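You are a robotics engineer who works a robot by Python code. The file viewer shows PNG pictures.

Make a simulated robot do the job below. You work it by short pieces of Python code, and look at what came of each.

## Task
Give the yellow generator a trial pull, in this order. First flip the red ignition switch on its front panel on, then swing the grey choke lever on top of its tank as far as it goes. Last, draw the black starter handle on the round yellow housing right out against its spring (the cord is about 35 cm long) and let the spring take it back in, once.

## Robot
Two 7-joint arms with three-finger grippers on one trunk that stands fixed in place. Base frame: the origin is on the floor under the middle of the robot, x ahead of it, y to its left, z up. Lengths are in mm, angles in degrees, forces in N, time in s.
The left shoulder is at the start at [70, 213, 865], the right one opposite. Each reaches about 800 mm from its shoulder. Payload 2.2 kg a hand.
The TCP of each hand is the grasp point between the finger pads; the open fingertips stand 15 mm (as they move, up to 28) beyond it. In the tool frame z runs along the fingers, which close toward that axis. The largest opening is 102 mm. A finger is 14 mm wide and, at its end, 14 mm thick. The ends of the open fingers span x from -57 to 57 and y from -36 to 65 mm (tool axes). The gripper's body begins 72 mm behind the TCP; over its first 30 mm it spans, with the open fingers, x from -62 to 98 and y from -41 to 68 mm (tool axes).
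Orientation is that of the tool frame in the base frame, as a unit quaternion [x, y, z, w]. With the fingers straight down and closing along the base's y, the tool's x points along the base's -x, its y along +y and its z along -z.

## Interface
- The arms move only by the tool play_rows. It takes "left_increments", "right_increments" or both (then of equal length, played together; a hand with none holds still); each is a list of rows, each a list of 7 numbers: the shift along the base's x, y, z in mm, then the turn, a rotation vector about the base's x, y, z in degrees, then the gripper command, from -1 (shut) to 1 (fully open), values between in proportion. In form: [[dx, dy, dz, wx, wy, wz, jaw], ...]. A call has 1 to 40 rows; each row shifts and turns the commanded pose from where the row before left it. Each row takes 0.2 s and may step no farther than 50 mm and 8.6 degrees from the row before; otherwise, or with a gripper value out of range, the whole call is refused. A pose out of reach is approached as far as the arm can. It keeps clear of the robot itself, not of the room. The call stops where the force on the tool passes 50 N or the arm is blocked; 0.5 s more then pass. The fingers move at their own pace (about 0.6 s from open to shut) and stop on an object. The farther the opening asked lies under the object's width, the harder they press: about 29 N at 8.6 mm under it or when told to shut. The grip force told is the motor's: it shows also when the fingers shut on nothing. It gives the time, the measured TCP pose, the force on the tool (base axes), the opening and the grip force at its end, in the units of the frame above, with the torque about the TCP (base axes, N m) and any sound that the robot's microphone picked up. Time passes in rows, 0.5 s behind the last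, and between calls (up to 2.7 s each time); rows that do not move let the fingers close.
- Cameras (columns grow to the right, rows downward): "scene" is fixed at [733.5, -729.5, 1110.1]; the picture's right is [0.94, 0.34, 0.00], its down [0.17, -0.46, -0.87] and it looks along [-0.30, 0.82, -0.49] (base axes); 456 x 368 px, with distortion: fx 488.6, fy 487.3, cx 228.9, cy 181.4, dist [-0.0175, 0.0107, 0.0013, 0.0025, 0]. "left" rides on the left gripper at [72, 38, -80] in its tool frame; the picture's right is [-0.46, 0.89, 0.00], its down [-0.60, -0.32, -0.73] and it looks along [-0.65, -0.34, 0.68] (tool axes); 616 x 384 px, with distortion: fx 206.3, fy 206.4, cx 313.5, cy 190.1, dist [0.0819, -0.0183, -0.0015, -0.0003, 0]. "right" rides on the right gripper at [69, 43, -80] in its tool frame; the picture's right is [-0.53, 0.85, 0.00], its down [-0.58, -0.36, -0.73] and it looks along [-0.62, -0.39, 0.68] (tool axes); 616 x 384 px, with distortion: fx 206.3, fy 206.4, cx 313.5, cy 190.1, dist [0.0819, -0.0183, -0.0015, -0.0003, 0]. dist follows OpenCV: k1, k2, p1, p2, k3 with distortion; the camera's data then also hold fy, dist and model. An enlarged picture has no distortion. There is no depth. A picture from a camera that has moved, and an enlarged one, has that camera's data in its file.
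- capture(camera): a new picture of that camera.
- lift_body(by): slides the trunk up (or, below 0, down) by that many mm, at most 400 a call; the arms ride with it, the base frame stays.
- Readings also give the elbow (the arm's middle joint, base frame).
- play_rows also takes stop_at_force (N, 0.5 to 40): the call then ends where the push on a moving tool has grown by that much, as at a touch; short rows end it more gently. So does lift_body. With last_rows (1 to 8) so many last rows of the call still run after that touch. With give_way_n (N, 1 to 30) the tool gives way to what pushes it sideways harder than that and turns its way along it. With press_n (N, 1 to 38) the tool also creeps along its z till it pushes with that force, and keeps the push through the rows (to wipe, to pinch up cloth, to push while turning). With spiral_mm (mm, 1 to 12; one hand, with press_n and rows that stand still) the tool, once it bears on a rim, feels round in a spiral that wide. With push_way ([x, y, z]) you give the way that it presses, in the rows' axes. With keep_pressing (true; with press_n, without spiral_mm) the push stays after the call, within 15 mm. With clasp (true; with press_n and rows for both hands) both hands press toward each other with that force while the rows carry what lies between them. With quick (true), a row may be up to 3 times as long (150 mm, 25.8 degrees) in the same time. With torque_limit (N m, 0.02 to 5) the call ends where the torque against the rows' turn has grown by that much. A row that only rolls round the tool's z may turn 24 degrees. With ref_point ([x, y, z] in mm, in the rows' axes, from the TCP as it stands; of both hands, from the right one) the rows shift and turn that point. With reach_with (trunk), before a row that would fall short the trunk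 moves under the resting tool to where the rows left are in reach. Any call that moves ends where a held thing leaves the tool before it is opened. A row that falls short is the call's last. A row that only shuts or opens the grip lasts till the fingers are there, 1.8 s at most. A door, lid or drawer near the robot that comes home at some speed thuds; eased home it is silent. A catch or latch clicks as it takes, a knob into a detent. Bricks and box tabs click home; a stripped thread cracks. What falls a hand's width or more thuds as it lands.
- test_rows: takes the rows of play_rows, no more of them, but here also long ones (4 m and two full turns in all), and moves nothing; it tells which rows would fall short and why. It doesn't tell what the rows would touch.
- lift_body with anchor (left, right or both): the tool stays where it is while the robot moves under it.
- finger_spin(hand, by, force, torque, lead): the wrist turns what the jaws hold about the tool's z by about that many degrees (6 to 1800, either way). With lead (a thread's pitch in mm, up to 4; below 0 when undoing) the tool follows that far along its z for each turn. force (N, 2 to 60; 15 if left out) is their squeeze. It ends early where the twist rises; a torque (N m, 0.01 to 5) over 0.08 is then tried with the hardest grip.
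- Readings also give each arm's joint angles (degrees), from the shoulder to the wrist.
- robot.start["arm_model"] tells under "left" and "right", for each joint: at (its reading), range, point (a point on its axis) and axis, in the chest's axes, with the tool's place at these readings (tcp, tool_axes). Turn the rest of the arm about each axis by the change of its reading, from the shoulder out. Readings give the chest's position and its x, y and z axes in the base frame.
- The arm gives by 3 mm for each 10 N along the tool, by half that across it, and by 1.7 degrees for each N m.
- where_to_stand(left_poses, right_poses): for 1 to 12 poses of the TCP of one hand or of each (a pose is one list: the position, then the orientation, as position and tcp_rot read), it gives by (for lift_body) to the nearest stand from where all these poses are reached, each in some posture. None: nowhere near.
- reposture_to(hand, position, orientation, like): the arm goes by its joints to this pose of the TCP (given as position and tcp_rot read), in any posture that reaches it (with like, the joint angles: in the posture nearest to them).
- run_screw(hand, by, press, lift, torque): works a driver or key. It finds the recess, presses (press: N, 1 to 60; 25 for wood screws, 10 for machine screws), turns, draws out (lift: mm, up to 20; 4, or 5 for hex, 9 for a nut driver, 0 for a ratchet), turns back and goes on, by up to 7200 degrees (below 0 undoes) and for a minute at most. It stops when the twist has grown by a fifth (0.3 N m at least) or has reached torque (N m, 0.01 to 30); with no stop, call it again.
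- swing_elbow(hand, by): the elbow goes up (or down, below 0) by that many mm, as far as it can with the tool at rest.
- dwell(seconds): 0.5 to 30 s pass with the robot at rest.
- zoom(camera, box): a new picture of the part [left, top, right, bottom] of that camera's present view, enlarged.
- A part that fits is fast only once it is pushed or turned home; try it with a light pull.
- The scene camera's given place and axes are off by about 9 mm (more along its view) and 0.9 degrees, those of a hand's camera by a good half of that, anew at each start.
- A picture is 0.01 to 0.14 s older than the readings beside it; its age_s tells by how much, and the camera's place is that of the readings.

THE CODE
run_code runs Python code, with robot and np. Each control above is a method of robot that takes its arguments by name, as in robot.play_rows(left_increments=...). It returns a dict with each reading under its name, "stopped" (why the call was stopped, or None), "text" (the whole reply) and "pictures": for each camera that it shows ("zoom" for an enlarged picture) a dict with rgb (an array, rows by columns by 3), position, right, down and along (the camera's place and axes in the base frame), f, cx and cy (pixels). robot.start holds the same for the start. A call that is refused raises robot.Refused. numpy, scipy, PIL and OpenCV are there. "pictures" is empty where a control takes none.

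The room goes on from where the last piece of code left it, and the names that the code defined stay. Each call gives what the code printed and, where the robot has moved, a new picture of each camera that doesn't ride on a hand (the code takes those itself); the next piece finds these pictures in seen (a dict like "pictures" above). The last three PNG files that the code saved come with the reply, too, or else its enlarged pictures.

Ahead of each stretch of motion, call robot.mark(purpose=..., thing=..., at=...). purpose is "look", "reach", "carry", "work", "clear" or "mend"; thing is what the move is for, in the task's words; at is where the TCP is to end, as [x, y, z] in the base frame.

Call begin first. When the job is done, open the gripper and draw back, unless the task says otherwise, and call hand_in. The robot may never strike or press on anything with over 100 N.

Request:
begin()

```text
The code runs in /workdir/runs/start0.
clock: 0.0
left_position: [305.0, 350.2, 774.4]
left_tcp_rot: [0.0, 1.0, 0.0, 0.0]
left_wrist_force: [0.2, 0.0, -0.3]
left_wrist_torque: [0.03, -0.01, -0.01]
left_finger_gap: 100.2
left_grip_force: 0.0
left_joint angles: [51.2, 85.3, -21.2, 129.9, 108.0, -114.6, 46.7]
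left_elbow: [112.2, 514.6, 863.9]
right_position: [483.6, 53.2, 784.4]
right_tcp_rot: [0.0, 1.0, -0.001, 0.0]
right_wrist_force: [0.1, -0.2, 0.5]
right_wrist_torque: [-0.03, -0.01, 0.01]
right_finger_gap: 99.7
right_grip_force: 0.2
right_joint angles: [98.6, 0.5, -75.6, 69.4, -86.9, 106.5, -109.5]
right_elbow: [366.9, -186.6, 918.2]
trunk travel left (down, up): [-403.0, 537.0]
chest position: [-0.3, -0.5, 865.3]
chest axes: [[1.0, 0.0, 0.0], [0.0, 1.0, 0.0], [0.0, 0.0, 1.0]]
at 0 s; pictures: scene
```

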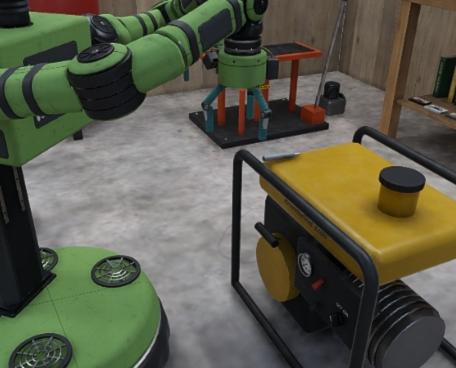

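```python
from PIL import Image
import json
print(robot.start.keys())
print(robot.start['arm_model'])
def save(p,name,scale=1):
    im=Image.fromarray(np.asarray(p['rgb']).astype(np.uint8))
    if scale!=1: im=im.resize((int(im.width*scale),int(im.height*scale)),Image.LANCZOS)
    im.save(name)
z=robot.zoom(camera='scene',box=[220,120,456,368]); z0=z['pictures']['zoom']; save(z0,'z0.png')
print({k:v for k,v in z0.items() if k!='rgb'}, z0['rgb'].shape)
r=robot.capture(camera='right'); R0=r['pictures']['right']; save(R0,'r0.png',2)
l=robot.capture(camera='left'); L0=l['pictures']['left']; save(L0,'l0.png',2)
print({k:v for k,v in R0.items() if k!='rgb'})
print({k:v for k,v in L0.items() if k!='rgb'})
```

```text
dict_keys(['stopped', 'text', 'clock', 'left_position', 'left_tcp_rot', 'left_wrist_force', 'left_wrist_torque', 'left_finger_gap', 'left_grip_force', 'left_joint angles', 'left_elbow', 'right_position', 'right_tcp_rot', 'right_wrist_force', 'right_wrist_torque', 'right_finger_gap', 'right_grip_force', 'right_joint angles', 'right_elbow', 'trunk travel left (down, up)', 'chest position', 'chest axes', 'pictures', 'arm_model'])
{'left': {'at': [51.2, 85.29, -21.2, 129.9, 108.05, -114.65, 46.75], 'range': [[-66.0, 170.0], [-23.0, 147.0], [-147.0, 147.0], [2.0, 144.0], [-164.0, 164.0], [-115.0, 115.0], [-172.0, 172.0]], 'point': [[70.0, 146.2, 0.0], [70.0, 213.3, 0.0], [75.8, 303.5, -4.7], [114.2, 513.0, -1.1], [187.0, 475.5, 44.1], [304.9, 350.1, 123.1], [304.9, 350.1, 68.1]], 'axis': [[0.0, -1.0, 0.0], [0.6267, 0.0, 0.7793], [-0.0639, -0.9966, 0.0514], [0.4974, -0.0765, -0.8641], [-0.6227, 0.662, -0.4171], [-0.7283, -0.6852, -0.0001], [-0.0001, 0.0, 1.0]], 'slides': [False, False, False, False, False, False, False], 'tcp': [304.9, 350.1, -90.4], 'tool_axes': [[-1.0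, 0.0, -0.0001], [0.0, 1.0, 0.0], [0.0001, 0.0, -1.0]]}, 'right': {'at': [98.58, 0.45, -75.59, 69.39, -86.85, 106.49, -109.52], 'range': [[-66.0, 170.0], [-23.0, 147.0], [-147.0, 147.0], [2.0, 144.0], [-164.0, 164.0], [-115.0, 115.0], [-172.0, 172.0]], 'point': [[70.0, -146.2, 0.0], [70.0, -213.3, 0.0], [159.5, -214.0, 13.5], [367.4, -187.8, 52.1], [422.8, -117.3, 78.9], [483.5, 53.8, 132.6], [483.5, 53.8, 77.6]], 'axis': [[0.0, -1.0, 0.0], [0.1491, 0.0, -0.9888], [0.9888, -0.0079, 0.1491], [-0.1464, -0.2488, 0.9574], [0.3204, 0.9037, 0.2839], [-0.9425, 0.3341, 0.0001], [0.0, 0.0001, -1.0]], 'slides': [False, False, False, False, False, False, False], 'tcp': [483.5, 53.8, -80.9], 'tool_axes': [[-1.0, 0.0, 0.0], [0.0, 1.0, 0.0001], [0.0, 0.0001, -1.0]]}}
{'position': array([ 733.5, -729.5, 1110.1]), 'right': array([0.9407, 0.3392, 0.    ]), 'down': array([ 0.1655, -0.4591, -0.8729]), 'along': array([-0.296 ,  0.8211, -0.488 ]), 'f': 730.6, 'cx': 107.6, 'cy': 92.4, 'age_s': 0.095} (373, 456, 3)
{'position': array([415.9,  97. , 864.1]), 'right': array([ 0.5356,  0.8445, -0.0011]), 'down': array([ 0.5775, -0.3652,  0.7301]), 'along': array([ 0.6162, -0.3917, -0.6833]), 'f': 206.3, 'cx': 313.5, 'cy': 190.1, 'fy': 206.4, 'dist': array([ 0.0819, -0.0183, -0.0015, -0.0003,  0.    ]), 'model': 'radial', 'age_s': 0.022}
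{'position': array([233.8, 387.7, 855.4]), 'right': array([4.652e-01, 8.851e-01, 5.000e-04]), 'down': array([ 0.6038, -0.3178,  0.731 ]), 'along': array([ 0.6472, -0.3399, -0.6823]), 'f': 206.3, 'cx': 313.5, 'cy': 190.1, 'fy': 206.4, 'dist': array([ 0.0819, -0.0183, -0.0015, -0.0003,  0.    ]), 'model': 'radial', 'age_s': 0.048}
at 0 s; pictures: z0.png, r0.png, l0.png
```

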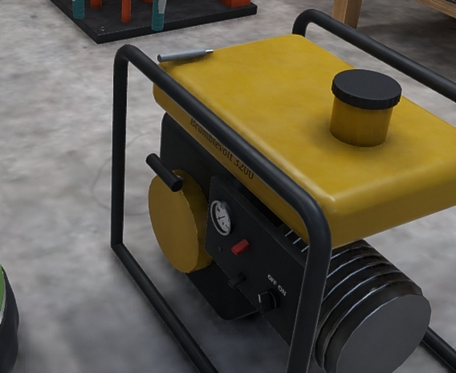

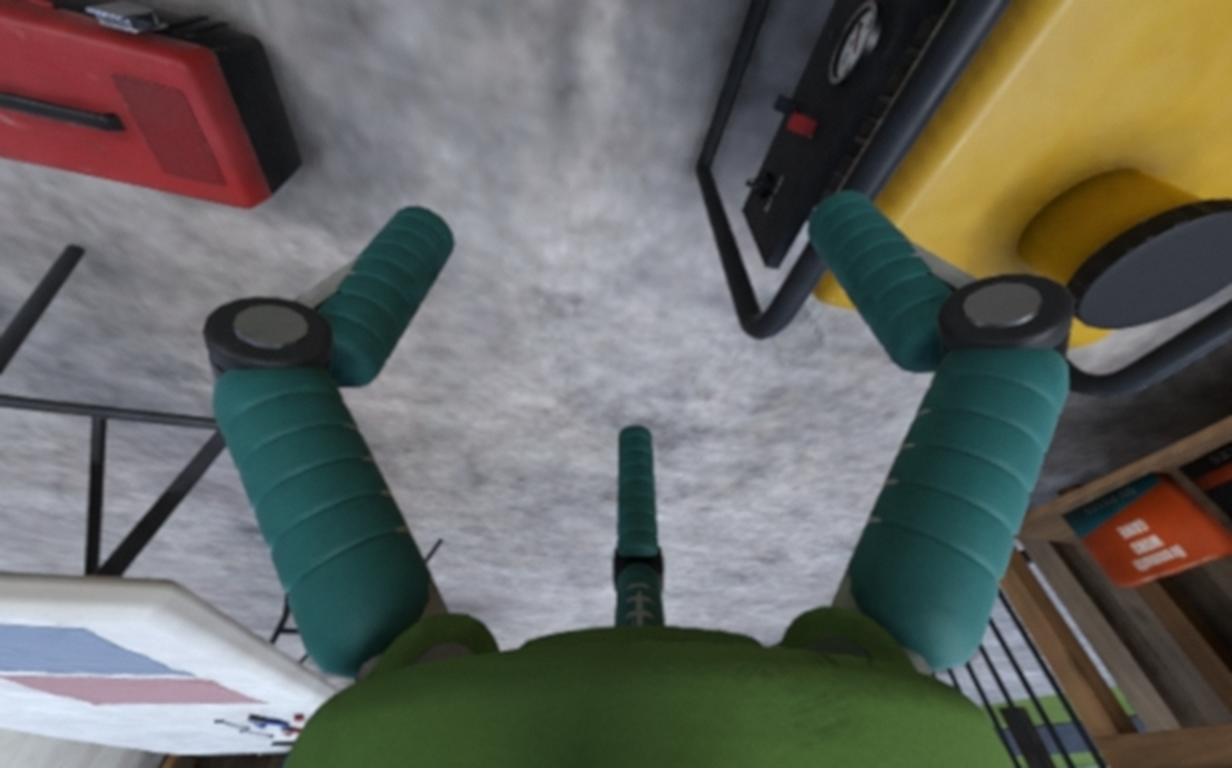

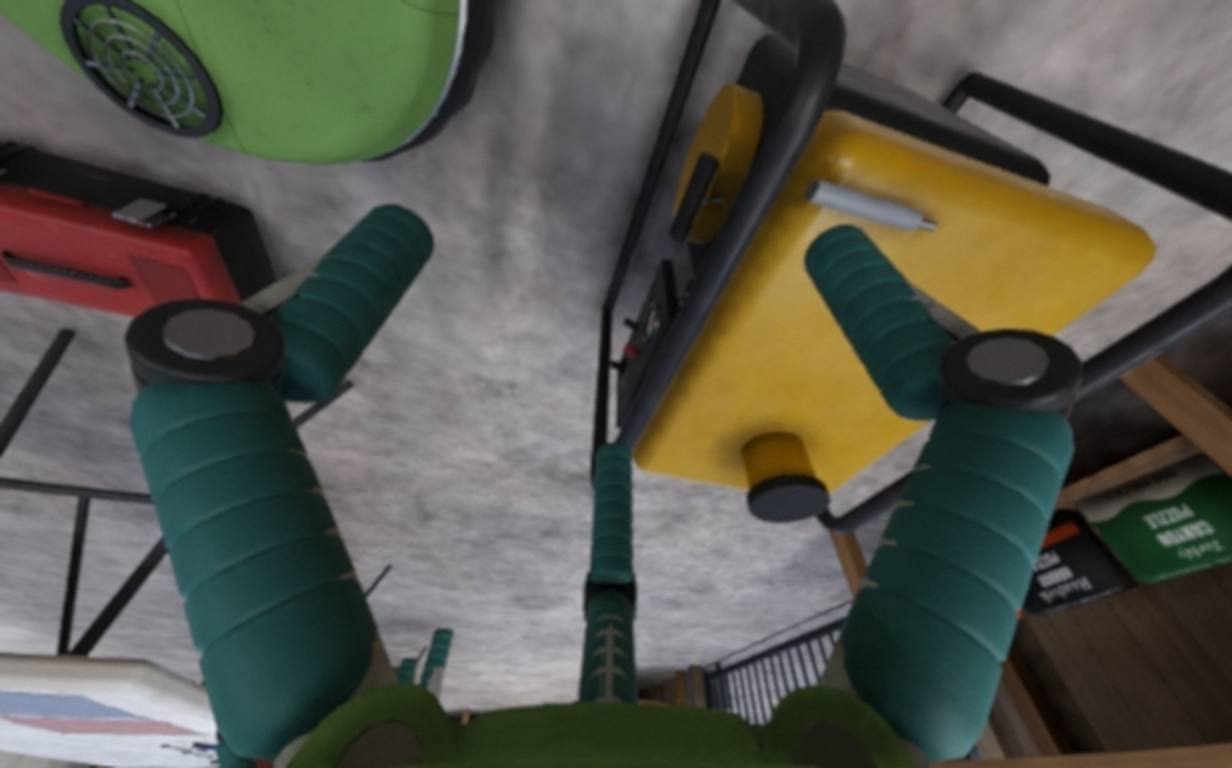

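```python
def Z(cam,box,name,scale=2):
    z=robot.zoom(camera=cam,box=box)['pictures']['zoom']; save(z,name,scale)
    print(name,z['rgb'].shape,{k:v for k,v in z.items() if k!='rgb'})
    return z
zs1=Z('scene',[285,245,365,335],'a.png')
zs2=Z('scene',[245,130,325,190],'b.png')
zs3=Z('scene',[240,210,320,305],'c.png')
```

```text
a.png (373, 456, 3) {'position': array([ 733.5, -729.5, 1110.1]), 'right': array([0.9407, 0.3392, 0.    ]), 'down': array([ 0.1655, -0.4591, -0.8729]), 'along': array([-0.296 ,  0.8211, -0.488 ]), 'f': 2015.6, 'cx': -168.1, 'cy': -263.0, 'age_s': 0.095}
b.png (373, 456, 3) {'position': array([ 733.5, -729.5, 1110.1]), 'right': array([0.9407, 0.3392, 0.    ]), 'down': array([ 0.1655, -0.4591, -0.8729]), 'along': array([-0.296 ,  0.8211, -0.488 ]), 'f': 2786.1, 'cx': -91.8, 'cy': 308.7, 'age_s': 0.095}
c.png (373, 456, 3) {'position': array([ 733.5, -729.5, 1110.1]), 'right': array([0.9407, 0.3392, 0.    ]), 'down': array([ 0.1655, -0.4591, -0.8729]), 'along': array([-0.296 ,  0.8211, -0.488 ]), 'f': 1909.7, 'cx': 28.5, 'cy': -112.0, 'age_s': 0.095}
at 0 s; pictures: a.png, b.png, c.png
```

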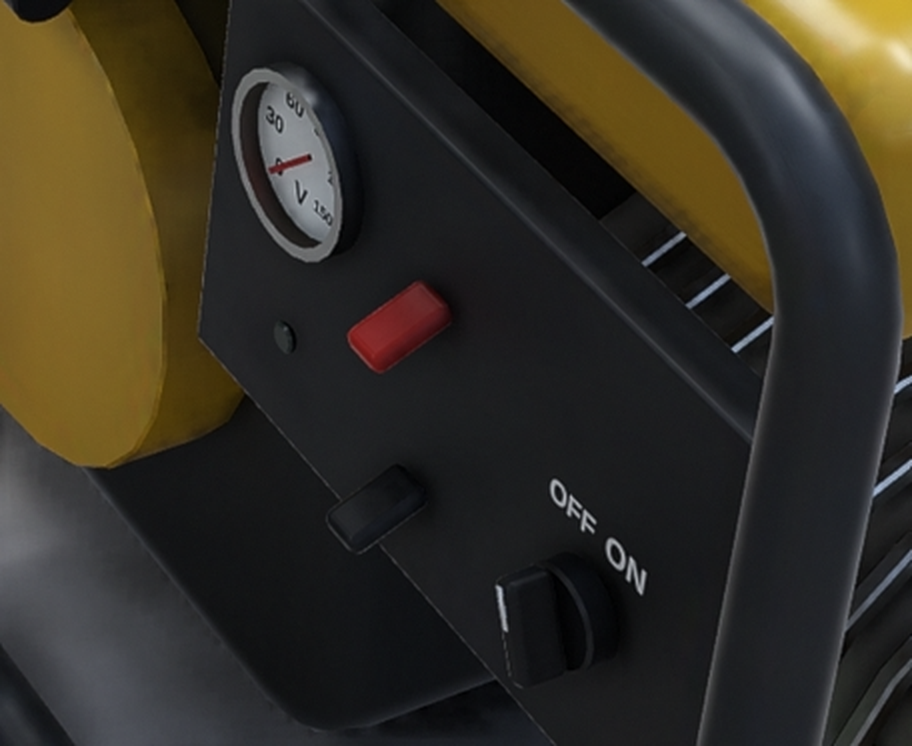

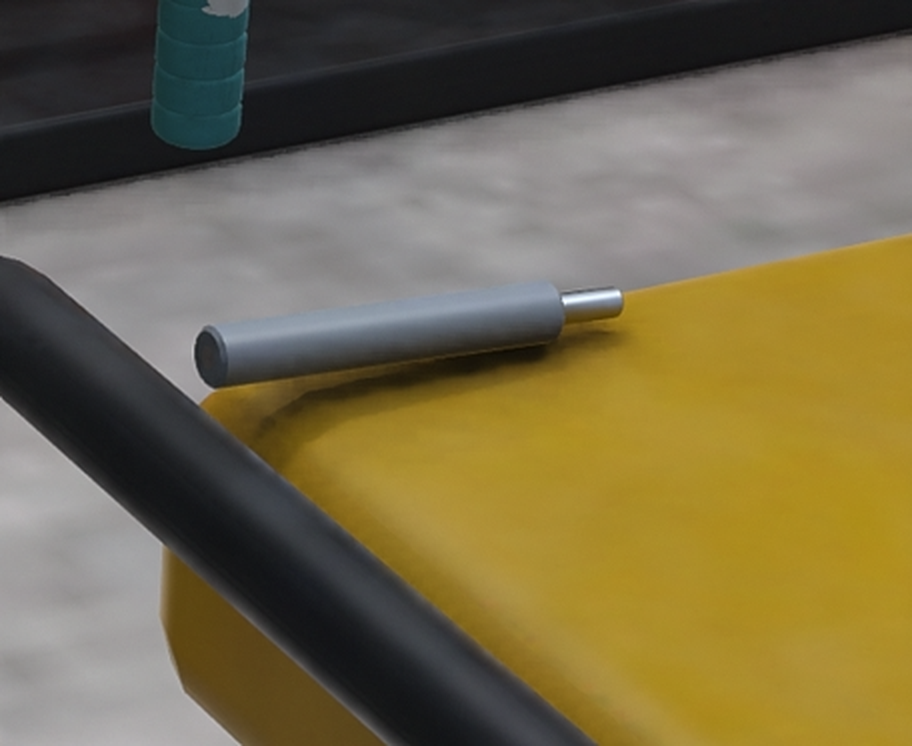

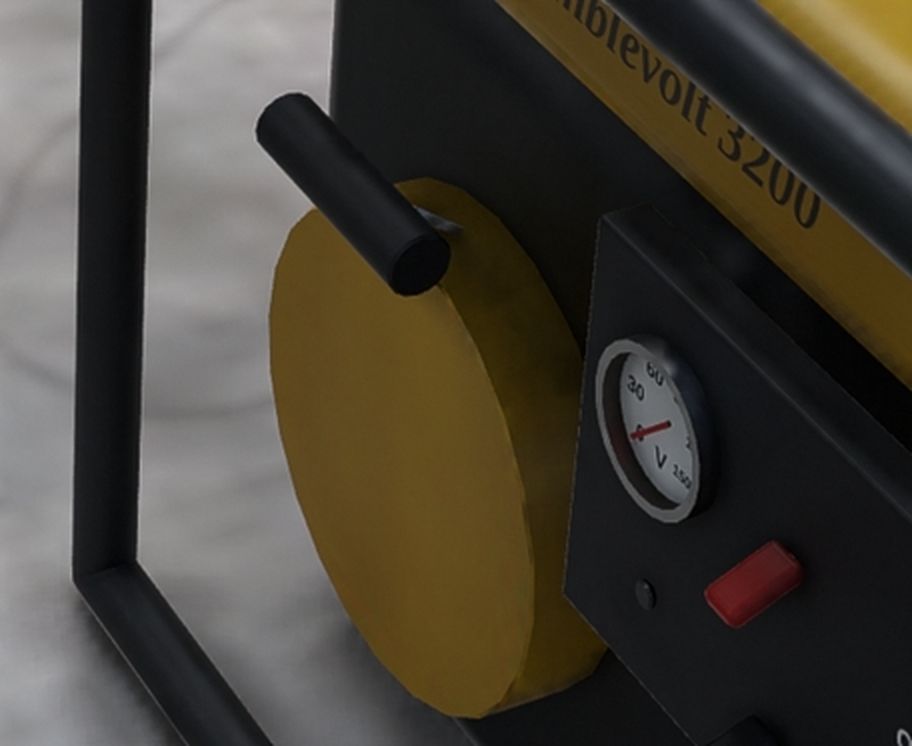

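```python
zr1=Z('right',[350,0,470,140],'a.png')
zl1=Z('left',[385,65,485,135],'b.png')
zl2=Z('left',[290,35,410,215],'c.png')
```

```text
a.png (385, 616, 3) {'position': array([415.9,  97. , 864.1]), 'right': array([ 0.5356,  0.8445, -0.0011]), 'down': array([ 0.5775, -0.3652,  0.7301]), 'along': array([ 0.6162, -0.3917, -0.6833]), 'f': 602.4, 'cx': 37.8, 'cy': 524.9, 'age_s': 0.022}
b.png (385, 616, 3) {'position': array([233.8, 387.7, 855.4]), 'right': array([4.652e-01, 8.851e-01, 5.000e-04]), 'down': array([ 0.6038, -0.3178,  0.731 ]), 'along': array([ 0.6472, -0.3399, -0.6823]), 'f': 1161.4, 'cx': -347.2, 'cy': 679.5, 'age_s': 0.048}
c.png (385, 616, 3) {'position': array([233.8, 387.7, 855.4]), 'right': array([4.652e-01, 8.851e-01, 5.000e-04]), 'down': array([ 0.6038, -0.3178,  0.731 ]), 'along': array([ 0.6472, -0.3399, -0.6823]), 'f': 457.3, 'cx': 228.7, 'cy': 329.8, 'age_s': 0.048}
at 0 s; pictures: a.png, b.png, c.png
```

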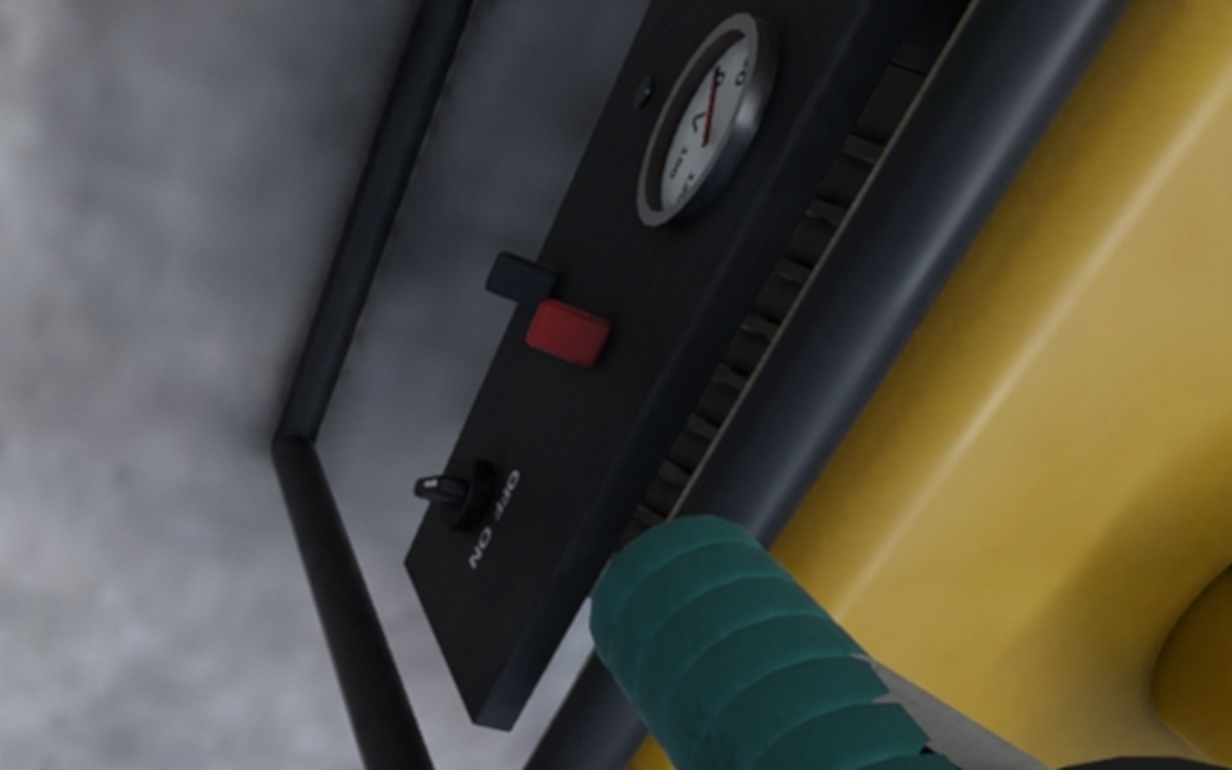

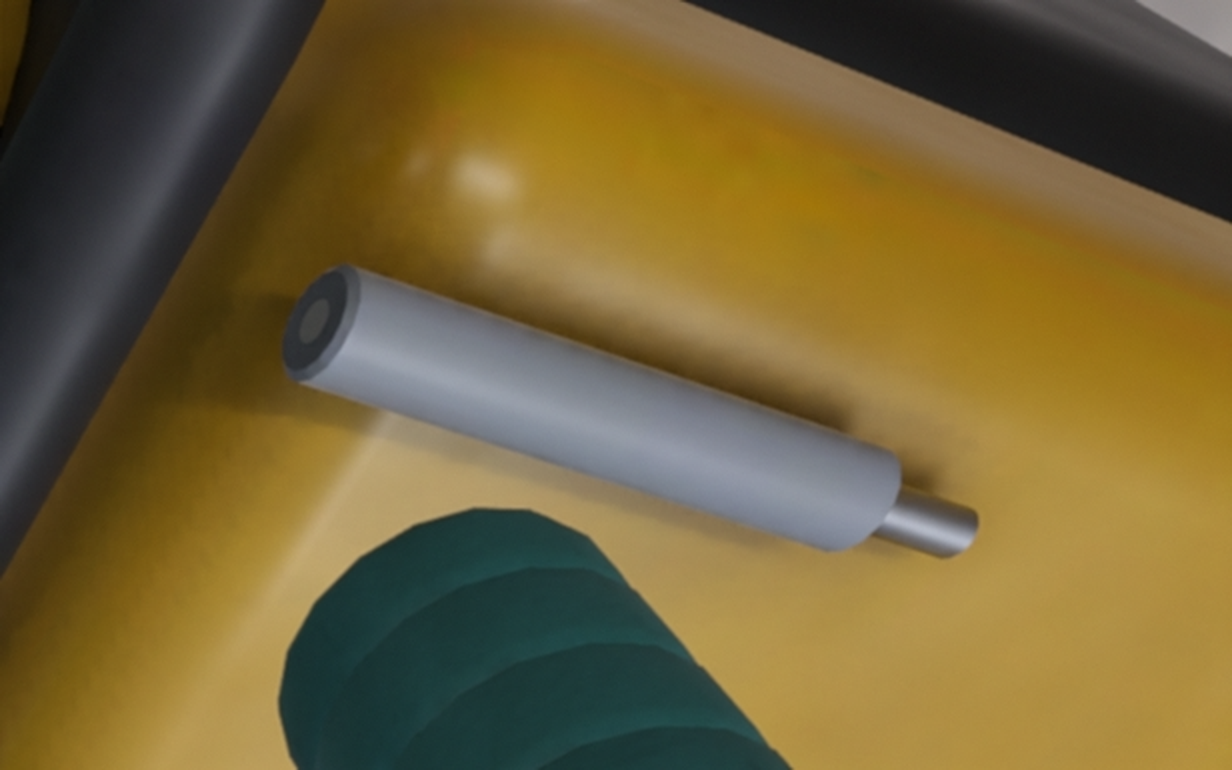

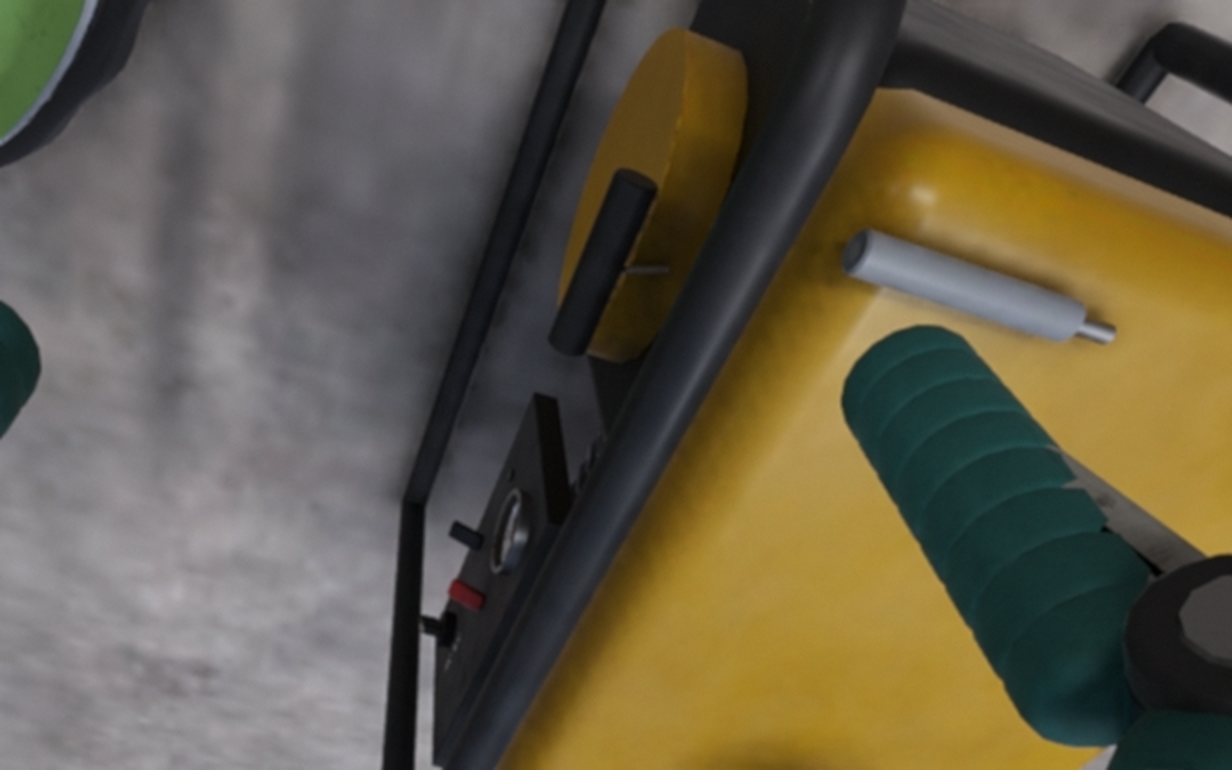

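```python
import cv2
np.set_printoptions(precision=2,suppress=True)
def ray(p,uv,s=2):
    u=(uv[0]+0.5)/s-0.5; v=(uv[1]+0.5)/s-0.5
    if 'dist' in p and p.get('dist') is not None:
        K=np.array([[p['f'],0,p['cx']],[0,p.get('fy',p['f']),p['cy']],[0,0,1]])
        x,y=cv2.undistortPoints(np.array([[[u,v]]],float),K,np.array(p['dist'],float))[0,0]
    else:
        x=(u-p['cx'])/p['f']; y=(v-p['cy'])/p['f']
    d=np.array(p['along'])+x*np.array(p['right'])+y*np.array(p['down'])
    return np.array(p['position'],float),d/np.linalg.norm(d)
def tri(*rs):
    A=np.zeros((3,3));b=np.zeros(3)
    for o,d in rs:
        M=np.eye(3)-np.outer(d,d);A+=M;b+=M@o
    X=np.linalg.solve(A,b)
    return X,np.array([np.linalg.norm(np.cross(X-o,d)) for o,d in rs])
def proj(p,X,s=2):
    d=np.array(X,float)-np.array(p['position'])
    x=d@p['right']/(d@p['along']); y=d@p['down']/(d@p['along'])
    if p.get('dist') is not None:
        k1,k2,p1,p2,k3=p['dist'];r2=x*x+y*y;c=1+k1*r2+k2*r2*r2
        x,y=x*c+2*p1*x*y+p2*(r2+2*x*x), y*c+p1*(r2+2*y*y)+2*p2*x*y
    return (np.array([x*p['f']+p['cx'],y*p.get('fy',p['f'])+p['cy']])+0.5)*s-0.5
pts={
'redtip':[(zs1,(364,353)),(zr1,(538,322)),(zl2,(453,589))],
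'redbase':[(zs1,(436,302)),(zr1,(600,345)),(zl2,(482,602))],
'blktip':[(zs1,(343,533)),(zr1,(494,271)),(zl2,(453,529))],
'hub':[(zs1,(310,157)),(zr1,(707,143))],
'led':[(zs1,(284,336)),(zr1,(643,92)),(zl2,(511,474))],
'pTL':[(zs3,(603,215)),(zl2,(548,522))],
'pBL':[(zs3,(564,592)),(zl2,(535,393))],
'knob':[(zs1,(501,608)),(zr1,(431,483)),(zl2,(424,620))],
'hR':[(zs3,(420,264)),(zl2,(568,343))],
'hL':[(zs3,(285,120)),(zl2,(636,181))],
'cord':[(zs3,(460,230)),(zl2,(668,270))],
'chfree':[(zs2,(209,356)),(zl1,(315,321))],
'chpiv':[(zs2,(619,301)),(zl1,(962,533))],
'chsh':[(zs2,(553,312)),(zl1,(863,502))],
}
P={}
for k,v in pts.items():
    P[k],e=tri(*[ray(p,uv) for p,uv in v]); print(k,P[k],e)
    if len(v)==3: print('   hands only',tri(*[ray(p,uv) for p,uv in v[1:]]), ' s+r',tri(*[ray(p,uv) for p,uv in v[:2]]))
```

```text
redtip [633.28 164.9  344.41] [13.41  2.74 11.55]
   hands only (array([634.45, 168.97, 353.84]), array([4.63, 4.63]))  s+r (array([629.22, 164.6 , 338.56]), array([7.6, 7.6]))
redbase [649.06 181.71 353.57] [12.65  2.6  10.37]
   hands only (array([651.23, 185.09, 360.48]), array([3.94, 3.94]))  s+r (array([645.45, 180.86, 349.07]), array([7.45, 7.45]))
blktip [633.07 164.79 274.95] [12.96  2.47 10.97]
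   hands only (array([635.15, 168.54, 283.16]), array([4.35, 4.35]))  s+r (array([628.98, 164.04, 270.03]), array([7.44, 7.44]))
hub [599.55 227.35 353.54] [7.87 7.87]
led [600.92 230.73 285.14] [13.06  2.66 10.44]
   hands only (array([604.96, 233.79, 290.05]), array([3.87, 3.87]))  s+r (array([596.91, 229.27, 281.64]), array([7.82, 7.82]))
pTL [567.98 266.78 400.62] [10.07 10.07]
pBL [568.34 265.5  246.02] [12.3 12.3]
knob [683.43 111.69 310.94] [11.85  2.66  9.22]
   hands only (array([688.3 , 114.3 , 313.12]), array([3.3, 3.3]))  s+r (array([679.87, 109.37, 309.12]), array([7.25, 7.25]))
hR [499.78 314.1  330.76] [10.93 10.93]
hL [431.22 382.1  330.12] [10.96 10.96]
cord [499.11 381.41 299.98] [12.28 12.28]
chfree [420.36 445.44 511.85] [10.5 10.5]
chpiv [503.25 528.66 505.65] [12.46 12.46]
chsh [489.79 514.92 506.38] [12.46 12.46]
at 0 s; pictures: none, as the robot has not moved
```

```python
zs4=Z('scene',[170,40,290,150],'a.png')
zs5=Z('scene',[0,0,230,368],'b.png')
zs6=Z('scene',[220,130,400,368],'c.png')
```

```text
a.png (373, 456, 3) {'position': array([ 733.5, -729.5, 1110.1]), 'right': array([0.94, 0.34, 0.  ]), 'down': array([ 0.17, -0.46, -0.87]), 'along': array([-0.3 ,  0.82, -0.49]), 'f': 1642.6, 'cx': 224.8, 'cy': 478.3, 'age_s': 0.095}
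b.png (373, 456, 3) {'position': array([ 733.5, -729.5, 1110.1]), 'right': array([0.94, 0.34, 0.  ]), 'down': array([ 0.17, -0.46, -0.87]), 'along': array([-0.3 ,  0.82, -0.49]), 'f': 489.6, 'cx': 233.4, 'cy': 183.9, 'age_s': 0.095}
c.png (373, 456, 3) {'position': array([ 733.5, -729.5, 1110.1]), 'right': array([0.94, 0.34, 0.  ]), 'down': array([ 0.17, -0.46, -0.87]), 'along': array([-0.3 ,  0.82, -0.49]), 'f': 761.8, 'cx': 101.7, 'cy': 80.5, 'age_s': 0.095}
at 0 s; pictures: a.png, b.png, c.png
```

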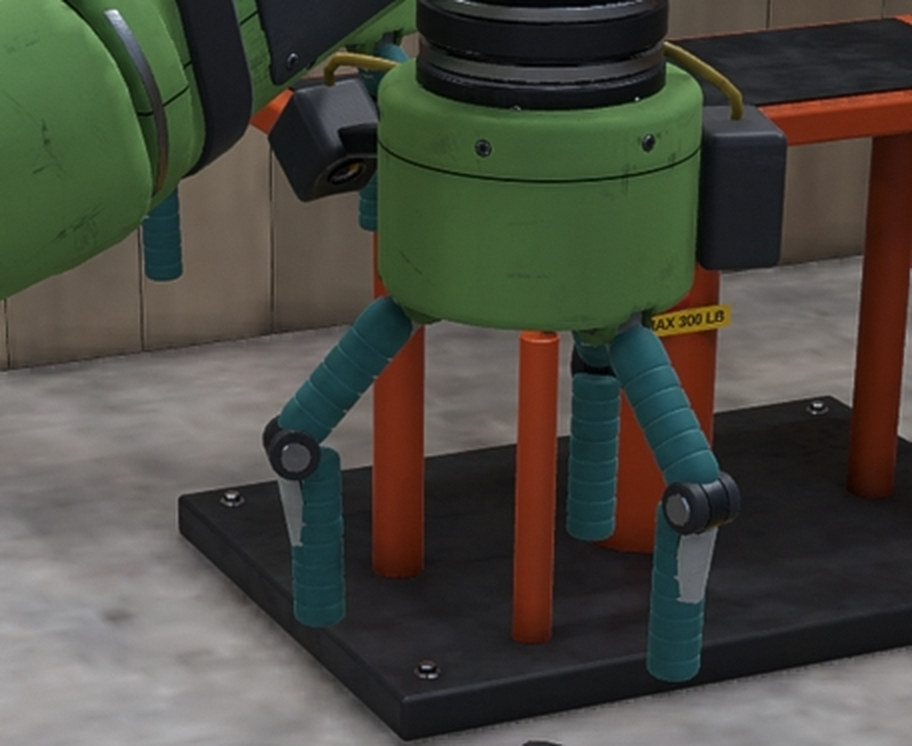

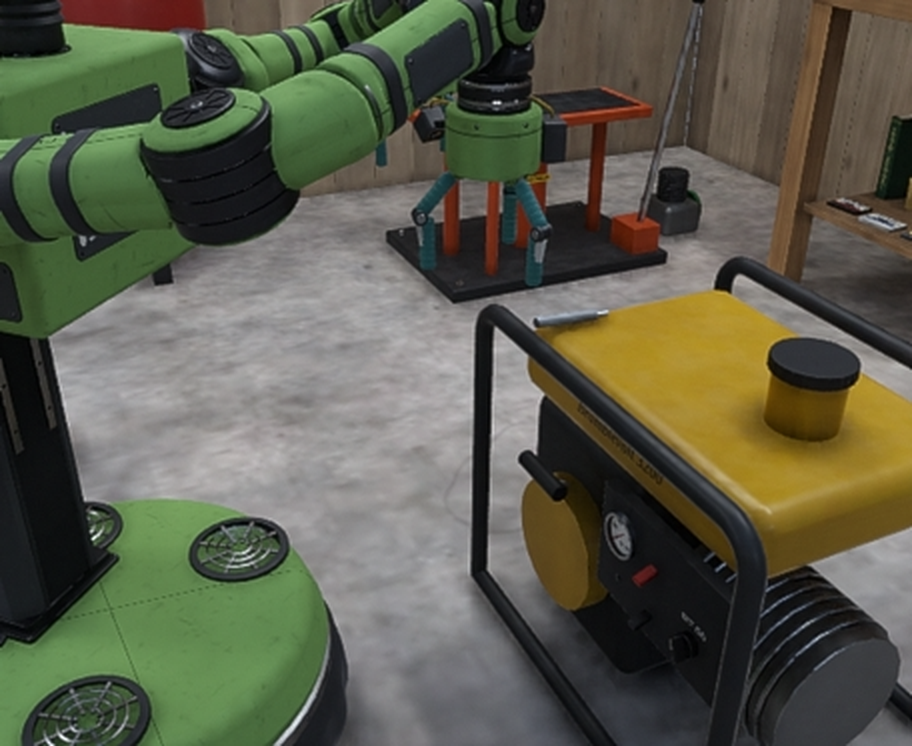

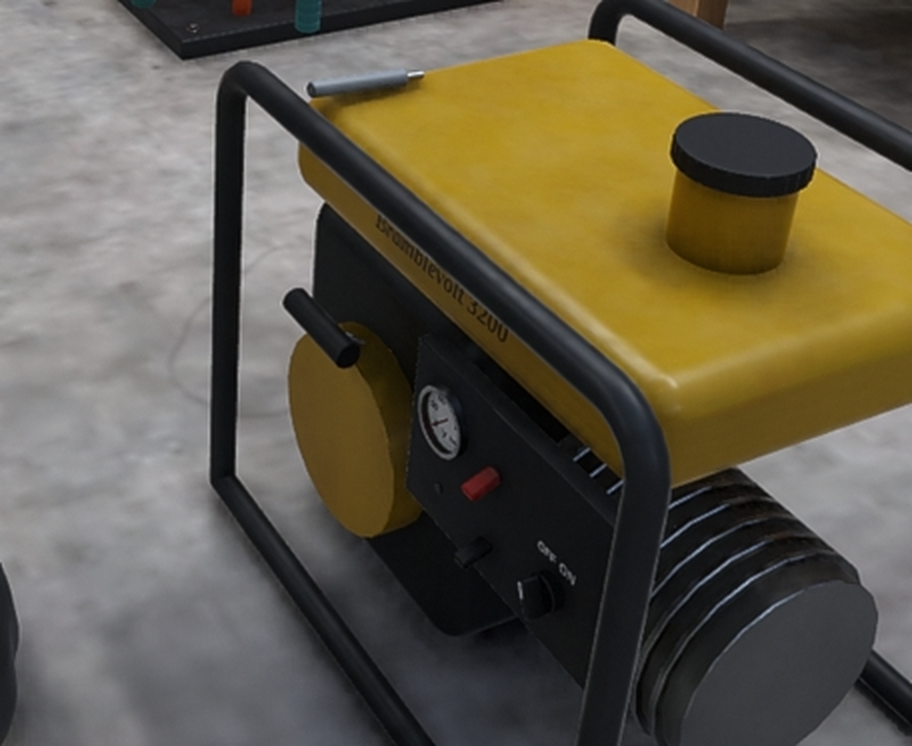

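```python
from scipy.spatial.transform import Rotation as Rot
from scipy.optimize import least_squares
for p in (z0,zs1,zs2,zs3,zs4,zs5,zs6): p['cam']='scene'
for p in (R0,zr1): p['cam']='right'
for p in (L0,zl1,zl2): p['cam']='left'
known=[(zs4,(591,533),(483.6,110.2,769.4)),(zs4,(320,619),(434.2,24.7,769.4)),(zs4,(674,673),(533.0,24.7,769.4)),(zs4,(163,274),(255.6,321.7,759.4))]
for p,uv,X in known: print(uv,proj(p,X))
pts['cap']=[(zs6,(744,143)),(L0,(787,500))]
pts['frBR']=[(zr1,(293,441)),(zl2,(413,502))]
pts['pBR']=[(zr1,(404,563))]
pts.pop('pBR')
def corr(p,c):
    q=dict(p); B=np.array([p['right'],p['down'],p['along']],float).T
    B2=B@Rot.from_rotvec(np.radians(c[3:])).as_matrix()
    q['position']=np.array(p['position'])+B@c[:3]
    q['right'],q['down'],q['along']=B2.T
    return q
cams=['scene','left','right']
def BA(pts,known,extra=None,verbose=True):
    keys=list(pts)
    x0=np.concatenate([np.zeros(18)]+[tri(*[ray(p,uv) for p,uv in pts[k]])[0] for k in keys])
    sig=np.array([5,5,8,.55,.55,.55]+[3,3,3,.3,.3,.3]*2)
    def res(x):
        C={c:x[6*i:6*i+6] for i,c in enumerate(cams)}
        r=[x[:18]/sig]
        Q={k:x[18+3*i:21+3*i] for i,k in enumerate(keys)}
        for k in keys:
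            for p,uv in pts[k]:
                s=max(2.0,2*p['f']*0.8/np.linalg.norm(Q[k]-p['position']))
                r.append((proj(corr(p,C[p['cam']]),Q[k])-uv)/s)
        for p,uv,X in known:
            s=max(2.0,2*p['f']*1.0/np.linalg.norm(np.array(X)-p['position']))
            r.append((proj(corr(p,C[p['cam']]),X)-uv)/s)
        if extra: r.append(np.array(extra(Q)))
        return np.concatenate(r)
    s=least_squares(res,x0,loss='soft_l1')
    C={c:s.x[6*i:6*i+6] for i,c in enumerate(cams)}
    Q={k:s.x[18+3*i:21+3*i] for i,k in enumerate(keys)}
    cov=np.linalg.inv(s.jac.T@s.jac); sd=np.sqrt(np.diag(cov))
    if verbose:
        print(C,s.cost)
        for i,k in enumerate(keys): print(k,Q[k],sd[18+3*i:21+3*i],tri(*[ray(corr(p,C[p['cam']]),uv) for p,uv in pts[k]])[1])
    return C,Q
known+= [(R0,(635,431),(533.0,24.7,769.4)),(L0,(613,449),(354.4,321.7,759.4))]
def extra(Q):
    return [(Q['hR'][2]-Q['hL'][2])/1.5,(Q['pTL'][0]-Q['pBL'][0])/1.5,(Q['pTL'][1]-Q['pBL'][1])/1.5]
C,Q=BA(pts,known,extra)
```

```text
(591, 533) [625.88 499.62]
(320, 619) [353.41 587.32]
(674, 673) [711.45 638.1 ]
(163, 274) [190.26 242.99]
{'scene': array([ 1.31, -0.58, -7.38,  0.47,  0.56, -0.46]), 'left': array([ 4.12, -3.48,  0.92, -0.01, -0.53, -0.24]), 'right': array([-1.73,  4.22, -1.72,  0.03,  0.33,  0.11])} 11.618429544734568
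redtip [636.75 168.67 346.82] [2.47 2.8  3.72] [1.05 0.94 1.61]
redbase [653.03 185.14 356.86] [2.52 2.83 3.62] [0.11 0.19 0.22]
blktip [636.74 168.4  278.59] [2.67 3.06 4.3 ] [0.24 0.61 0.55]
hub [606.95 231.53 361.82] [2.33 3.01 3.74] [0.21 0.21]
led [604.61 233.91 290.03] [2.52 3.17 4.24] [0.26 0.45 0.33]
pTL [572.62 271.6  405.8 ] [2.28 2.84 3.23] [1.04 1.04]
pBL [572.64 270.7  251.31] [2.49 3.09 4.53] [0.16 0.16]
knob [687.61 114.11 315.92] [2.8  2.95 3.99] [0.86 1.38 1.51]
hR [504.03 319.18 337.13] [2.11 2.81 3.69] [0.42 0.42]
hL [435.59 386.82 337.6 ] [1.97 2.88 3.75] [0.27 0.27]
cord [503.54 385.85 306.74] [2.25 3.16 4.14] [0.22 0.22]
chfree [424.3  450.28 518.21] [1.61 2.45 2.52] [0.25 0.25]
chpiv [508.53 533.82 510.48] [2.1  3.24 2.88] [0.08 0.08]
chsh [494.87 520.02 511.45] [2.03 3.11 2.85] [0.32 0.32]
cap [785.71 336.42 589.28] [3.35 3.9  3.03] [1.27 1.27]
frBR [746.07  56.88  48.94] [ 5.87  4.38 11.33] [0.26 0.26]
at 0 s; pictures: none, as the robot has not moved
```

```python
U=np.array([1,-1,0])/np.sqrt(2); N=np.array([1,1,0])/np.sqrt(2); UP=np.array([0,0,1.])
G=np.array([U,N,UP]).T
def g(X): return G.T@np.array(X,float)
def w(a,b,z): return G@np.array([a,b,z],float)
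for k in Q: print(k,g(Q[k]))
def cr(p,uv): return ray(corr(p,C[p['cam']]),uv)
def line_u(obs):
    rs=[]
    for p,uv1,uv2 in obs:
        ds=[]
        for uv in (uv1,uv2):
            o,d=cr(p,uv); o=g(o); d=g(d); o[0]=0; d[0]=0; ds.append(d/np.linalg.norm(d))
        d=ds[0]+ds[1]; rs.append((o,d/np.linalg.norm(d),np.arccos(ds[0]@ds[1])))
    X,e=tri(*[(o,d) for o,d,_ in rs])
    return X,e,[np.linalg.norm(X-o)*a for o,d,a in rs]
print('rail',line_u([(zl2,(622,400),(701,400)),(zr1,(800,300),(925,300)),(zs2,(400,578),(330,692))]))
def onplane(p,uv,ax,val):
    o,d=cr(p,uv);o=g(o);d=g(d);return o+d*(val-o[ax])/d[ax]
print('left post',onplane(zs6,(227,250),1,575),'right post',onplane(zs6,(630,600),1,575))
print('housing', [onplane(zs3,uv,1,610) for uv in [(270,300),(470,716),(535,580),(440,290)]])
AM=robot.start['arm_model']
def fk(hand,q,chest_z=865.3):
    m=AM[hand]; R=np.eye(3); t=np.zeros(3); pp=[]
    for i in range(7):
        p=np.array(m['point'][i]); ax=np.array(m['axis'][i]); ax=ax/np.linalg.norm(ax)
        pp.append(R@p+t+[0,0,chest_z])
        Ri=Rot.from_rotvec(ax*np.radians(q[i]-m['at'][i])).as_matrix()
        t=t+R@(p-Ri@p); R=R@Ri
    return R@np.array(m['tcp'])+t+[0,0,chest_z], R@np.array(m['tool_axes']).T, np.array(pp)
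def tool(zdir,ref,ang):
    # tool frame with z along zdir; direction at angle ang (deg from tool x) points along ref
    z=np.array(zdir,float);z/=np.linalg.norm(z); r=np.array(ref,float); r=r-z*(r@z); r/=np.linalg.norm(r)
    x=Rot.from_rotvec(-z*np.radians(ang)).apply(r)
    return np.array([x,np.cross(z,x),z]).T
def pose(p,R): return [float(v) for v in p]+[float(v) for v in Rot.from_matrix(R).as_quat()]
def pit(deg,yaw=0): 
    return Rot.from_rotvec([0,0,np.radians(yaw)]).apply(N*np.cos(np.radians(deg))-UP*np.sin(np.radians(deg)))
for ang in (32,90,270):
    Rs=tool(pit(5),UP,ang)
    print(ang,robot.where_to_stand(right_poses=[pose(w(331,480,330),Rs),pose(w(331,555,318),Rs),pose(w(331,555,360),Rs)])['text'])
H=(Q['hR']+Q['hL'])/2; D=-pit(33)
for hand in ('left','right'):
  for pd in (33,45,55):
    for ang in (90,270):
        Rs=tool(pit(pd),UP,ang)
        print(hand,pd,ang,robot.where_to_stand(**{hand+'_poses':[pose(H+D*s,Rs) for s in (0,120,240,360)]})['text'])
```

```text
redtip [330.98 569.52 346.82]
redbase [330.85 592.67 356.86]
blktip [331.17 569.32 278.59]
hub [265.46 592.9  361.82]
led [262.13 592.93 290.03]
pTL [212.85 596.95 405.8 ]
pBL [213.5  596.34 251.31]
knob [405.53 566.9  315.92]
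hR [130.71 582.1  337.13]
hL [ 34.49 581.53 337.6 ]
cord [ 83.22 628.89 306.74]
chfree [-18.37 618.42 518.21]
chpiv [-17.88 737.05 510.48]
chsh [-17.78 717.64 511.45]
cap [317.7  793.47 589.28]
frBR [487.33 567.77  48.94]
rail (array([  0.  , 575.75, 524.61]), array([0.11, 0.19, 0.08]), [np.float64(27.970187128668776), np.float64(26.058972181330805), np.float64(28.88629120352165)])
left post [-90.72 575.   320.11] right post [501.34 575.   389.27]
housing [array([-19.38, 610.  , 211.94]), array([143.39, 610.  , 131.93]), array([176.56, 610.  , 222.67]), array([101.98, 610.  , 298.21])]
32 by: -400.0
90 by: -400.0
270 by: -400.0
left 33 90 by: 0.0
left 33 270 by: 0.0
left 45 90 by: None
left 45 270 by: None
left 55 90 by: 0.0
left 55 270 by: 0.0
right 33 90 by: None
right 33 270 by: None
right 45 90 by: None
right 45 270 by: None
right 55 90 by: None
right 55 270 by: None
at 0 s; pictures: scene
```

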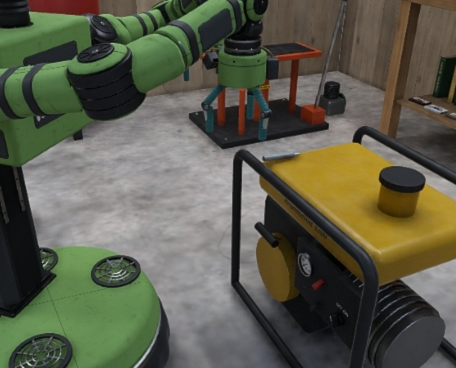

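```python
state=dict(robot.start)
def cur(hand): return np.array(state[hand+'_position'],float),Rot.from_quat(state[hand+'_tcp_rot']).as_matrix()
def longrows(p,R,wps):
    rows=[]
    for p2,R2,j in wps:
        rows.append([float(v) for v in np.array(p2)-p]+[float(v) for v in np.degrees(Rot.from_matrix(R2@R.T).as_rotvec())]+[j]); p,R=np.array(p2),R2
    return rows
p,R=cur('right')
for dz in (-160,-200,-240):
  for ang in (30,150,270):
    Rs=tool(pit(15),UP,ang); o=np.array([0,0,-dz])
    t=robot.test_rows(right_increments=longrows(p,R,[(w(331,480,345)+o,Rs,-1),(w(331,555,325)+o,Rs,-1),(w(331,555,360)+o,Rs,-1)]))
    print(dz,ang,np.degrees(Rot.from_matrix(Rs@R.T).magnitude()),t['text'])
print(t.keys())
```

```text
-160 30 122.32081309641984 every row is in reach
-160 150 76.33730656315093 every row is in reach
-160 270 144.62370399275147 right hand would fall short: row 1, 2, 3 (row 1: joint 3, 5 at its end (1 is at the shoulder); short by 80.0 mm and 39.0 degrees; another posture of the arm reaches the last pose; with reach_with the robot looks for a place from which the rows are in reach)
-200 30 122.32081309641984 every row is in reach
-200 150 76.33730656315093 every row is in reach
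-200 270 144.62370399275147 right hand would fall short: row 1, 2, 3 (row 1: joint 3, 5 at its end (1 is at the shoulder); short by 66.0 mm and 37.0 degrees; another posture of the arm reaches the last pose; with reach_with the robot looks for a place from which the rows are in reach)
-240 30 122.32081309641984 every row is in reach
-240 150 76.33730656315093 every row is in reach
-240 270 144.62370399275147 right hand would fall short: row 1, 2, 3 (row 1: joint 3, 5 at its end (1 is at the shoulder); short by 53.0 mm and 35.0 degrees; another posture of the arm reaches the last pose; with reach_with the robot looks for a place from which the rows are in reach)
dict_keys(['stopped', 'text', 'right hand would fall short', 'pictures'])
at 0 s; pictures: scene
```

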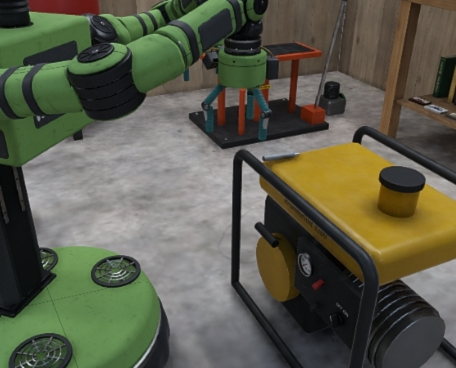

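```python
p,R=cur('left')
def short(t): return t['text'][:170].replace('left hand would fall short','SHORT')
Rc=tool(-UP,U,270)  # single finger on -U side
Rc2=tool(-UP,U,90)
for nm,RR in (('single-U',Rc),('single+U',Rc2),('150',tool(-UP,U,150)),('210',tool(-UP,U,210))): print(nm,np.degrees(Rot.from_matrix(RR@R.T).as_rotvec()))
for dz in (-160,-80,0,80):
  for pd in (35,45,55):
    for ang in (30,150,270):
        Rs=tool(pit(pd),UP,ang); o=np.array([0,0,-dz])
        wps=[(H-pit(pd)*90+o,Rs,0)]+[(H+D*s+o,Rs,0) for s in (0,120,240,300,360)]
        t=robot.test_rows(left_increments=longrows(p,R,wps))
        print(dz,pd,ang,round(np.degrees(Rot.from_matrix(Rs@R.T).magnitude())),short(t))
```

```text
single-U [ 0.  0. 45.]
single+U [  -0.   -0. -135.]
150 [  0.   0. -75.]
210 [  0.   0. -15.]
-160 35 30 115 SHORT: row 4, 5, 6 (row 4: joint 4, 6 at its end (1 is at the shoulder); short by 46.0 mm and 0.0 degrees; the last pose is in reach with the trunk m
-160 35 150 57 SHORT: row 1, 4, 5, 6 (row 1: joint 4 at its end (1 is at the shoulder); short by 165.0 mm and 36.0 degrees; the last pose is in reach with the trunk
-160 35 270 140 SHORT: row 1, 2, 3, 4, 5, 6 (row 1: joint 4 at its end (1 is at the shoulder); short by 176.0 mm and 97.0 degrees; the last pose is in reach with the
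-160 45 30 112 SHORT: row 4, 5, 6 (row 4: joint 4, 6 at its end (1 is at the shoulder); short by 64.0 mm and 0.0 degrees; the last pose is in reach with the trunk m
-160 45 150 47 SHORT: row 4, 5, 6 (row 4: joint 4, 6 at its end (1 is at the shoulder); short by 61.0 mm and 0.0 degrees; the last pose is in reach with the trunk m
-160 45 270 139 SHORT: row 1, 4, 5, 6 (row 1: joint 4 at its end (1 is at the shoulder); short by 145.0 mm and 81.0 degrees; the last pose is in reach with the trunk
-160 55 30 109 SHORT: row 4, 5, 6 (row 4: joint 4, 6 at its end (1 is at the shoulder); short by 61.0 mm and 0.0 degrees; the last pose is in reach with the trunk m
-160 55 150 38 SHORT: row 4, 5, 6 (row 4: joint 4, 6 at its end (1 is at the shoulder); short by 61.0 mm and 0.0 degrees; the last pose is in reach with the trunk m
-160 55 270 137 SHORT: row 4, 5, 6 (row 4: joint 4, 6 at its end (1 is at the shoulder); short by 62.0 mm and 0.0 degrees; the last pose is in reach with the trunk m
-80 35 30 115 SHORT: row 6 (row 6: the arm would meet the other arm; short by 56.0 mm and 0.0 degrees; the last pose is in reach with the trunk moved by 100.0 mm; 
-80 35 150 57 SHORT: row 1, 5, 6 (row 1: joint 4 at its end (1 is at the shoulder); short by 219.0 mm and 37.0 degrees; the last pose is in reach with the trunk mo
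-80 35 270 140 SHORT: row 1, 2, 5, 6 (row 1: joint 4 at its end (1 is at the shoulder); short by 231.0 mm and 99.0 degrees; the last pose is in reach with the trunk
-80 45 30 112 SHORT: row 5, 6 (row 5: joint 4, 6 at its end (1 is at the shoulder); short by 21.0 mm and 0.0 degrees; the last pose is in reach with the trunk move
-80 45 150 47 SHORT: row 5, 6 (row 5: joint 4, 6 at its end (1 is at the shoulder); short by 21.0 mm and 0.0 degrees; the last pose is in reach with the trunk move
-80 45 270 139 SHORT: row 1, 5, 6 (row 1: joint 4 at its end (1 is at the shoulder); short by 187.0 mm and 81.0 degrees; the last pose is in reach with the trunk mo
-80 55 30 109 SHORT: row 5, 6 (row 5: joint 4, 6 at its end (1 is at the shoulder); short by 51.0 mm and 0.0 degrees; the last pose is in reach with the trunk move
-80 55 150 38 SHORT: row 5, 6 (row 5: joint 4, 6 at its end (1 is at the shoulder); short by 52.0 mm and 0.0 degrees; the last pose is in reach with the trunk move
-80 55 270 137 SHORT: row 5, 6 (row 5: joint 4 at its end (1 is at the shoulder); short by 51.0 mm and 0.0 degrees; the last pose is in reach with the trunk moved b
0 35 30 115 every row is in reach
0 35 150 57 every row is in reach
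0 35 270 140 SHORT: row 1 (row 1: joint 4 at its end (1 is at the shoulder); short by 285.0 mm and 99.0 degrees; another posture of the arm reaches the last pose;
0 45 30 112 SHORT: row 6 (row 6: the arm would meet the robot's body; short by 8.0 mm and 0.0 degrees; the last pose is in reach with the trunk moved by 50.0 mm;
0 45 150 47 SHORT: row 6 (row 6: the arm would meet the robot's body; short by 6.0 mm and 0.0 degrees; the last pose is in reach with the trunk moved by 50.0 mm;
0 45 270 139 SHORT: row 6 (row 6: the arm would meet the robot's body; short by 9.0 mm and 0.0 degrees; the last pose is in reach with the trunk moved by 50.0 mm;
0 55 30 109 every row is in reach
0 55 150 38 every row is in reach
0 55 270 137 SHORT: row 6 (row 6: the arm would meet the robot's body; short by 20.0 mm and 0.0 degrees; another posture of the arm reaches the last pose; with re
80 35 30 115 every row is in reach
80 35 150 57 every row is in reach
80 35 270 140 SHORT: row 1, 2, 3, 5, 6 (row 1: joint 4 at its end (1 is at the shoulder); short by 320.0 mm and 94.0 degrees; another posture of the arm reaches th
80 45 30 112 every row is in reach
80 45 150 47 every row is in reach
80 45 270 139 every row is in reach
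80 55 30 109 every row is in reach
80 55 150 38 every row is in reach
80 55 270 137 every row is in reach
at 0 s; pictures: scene
```

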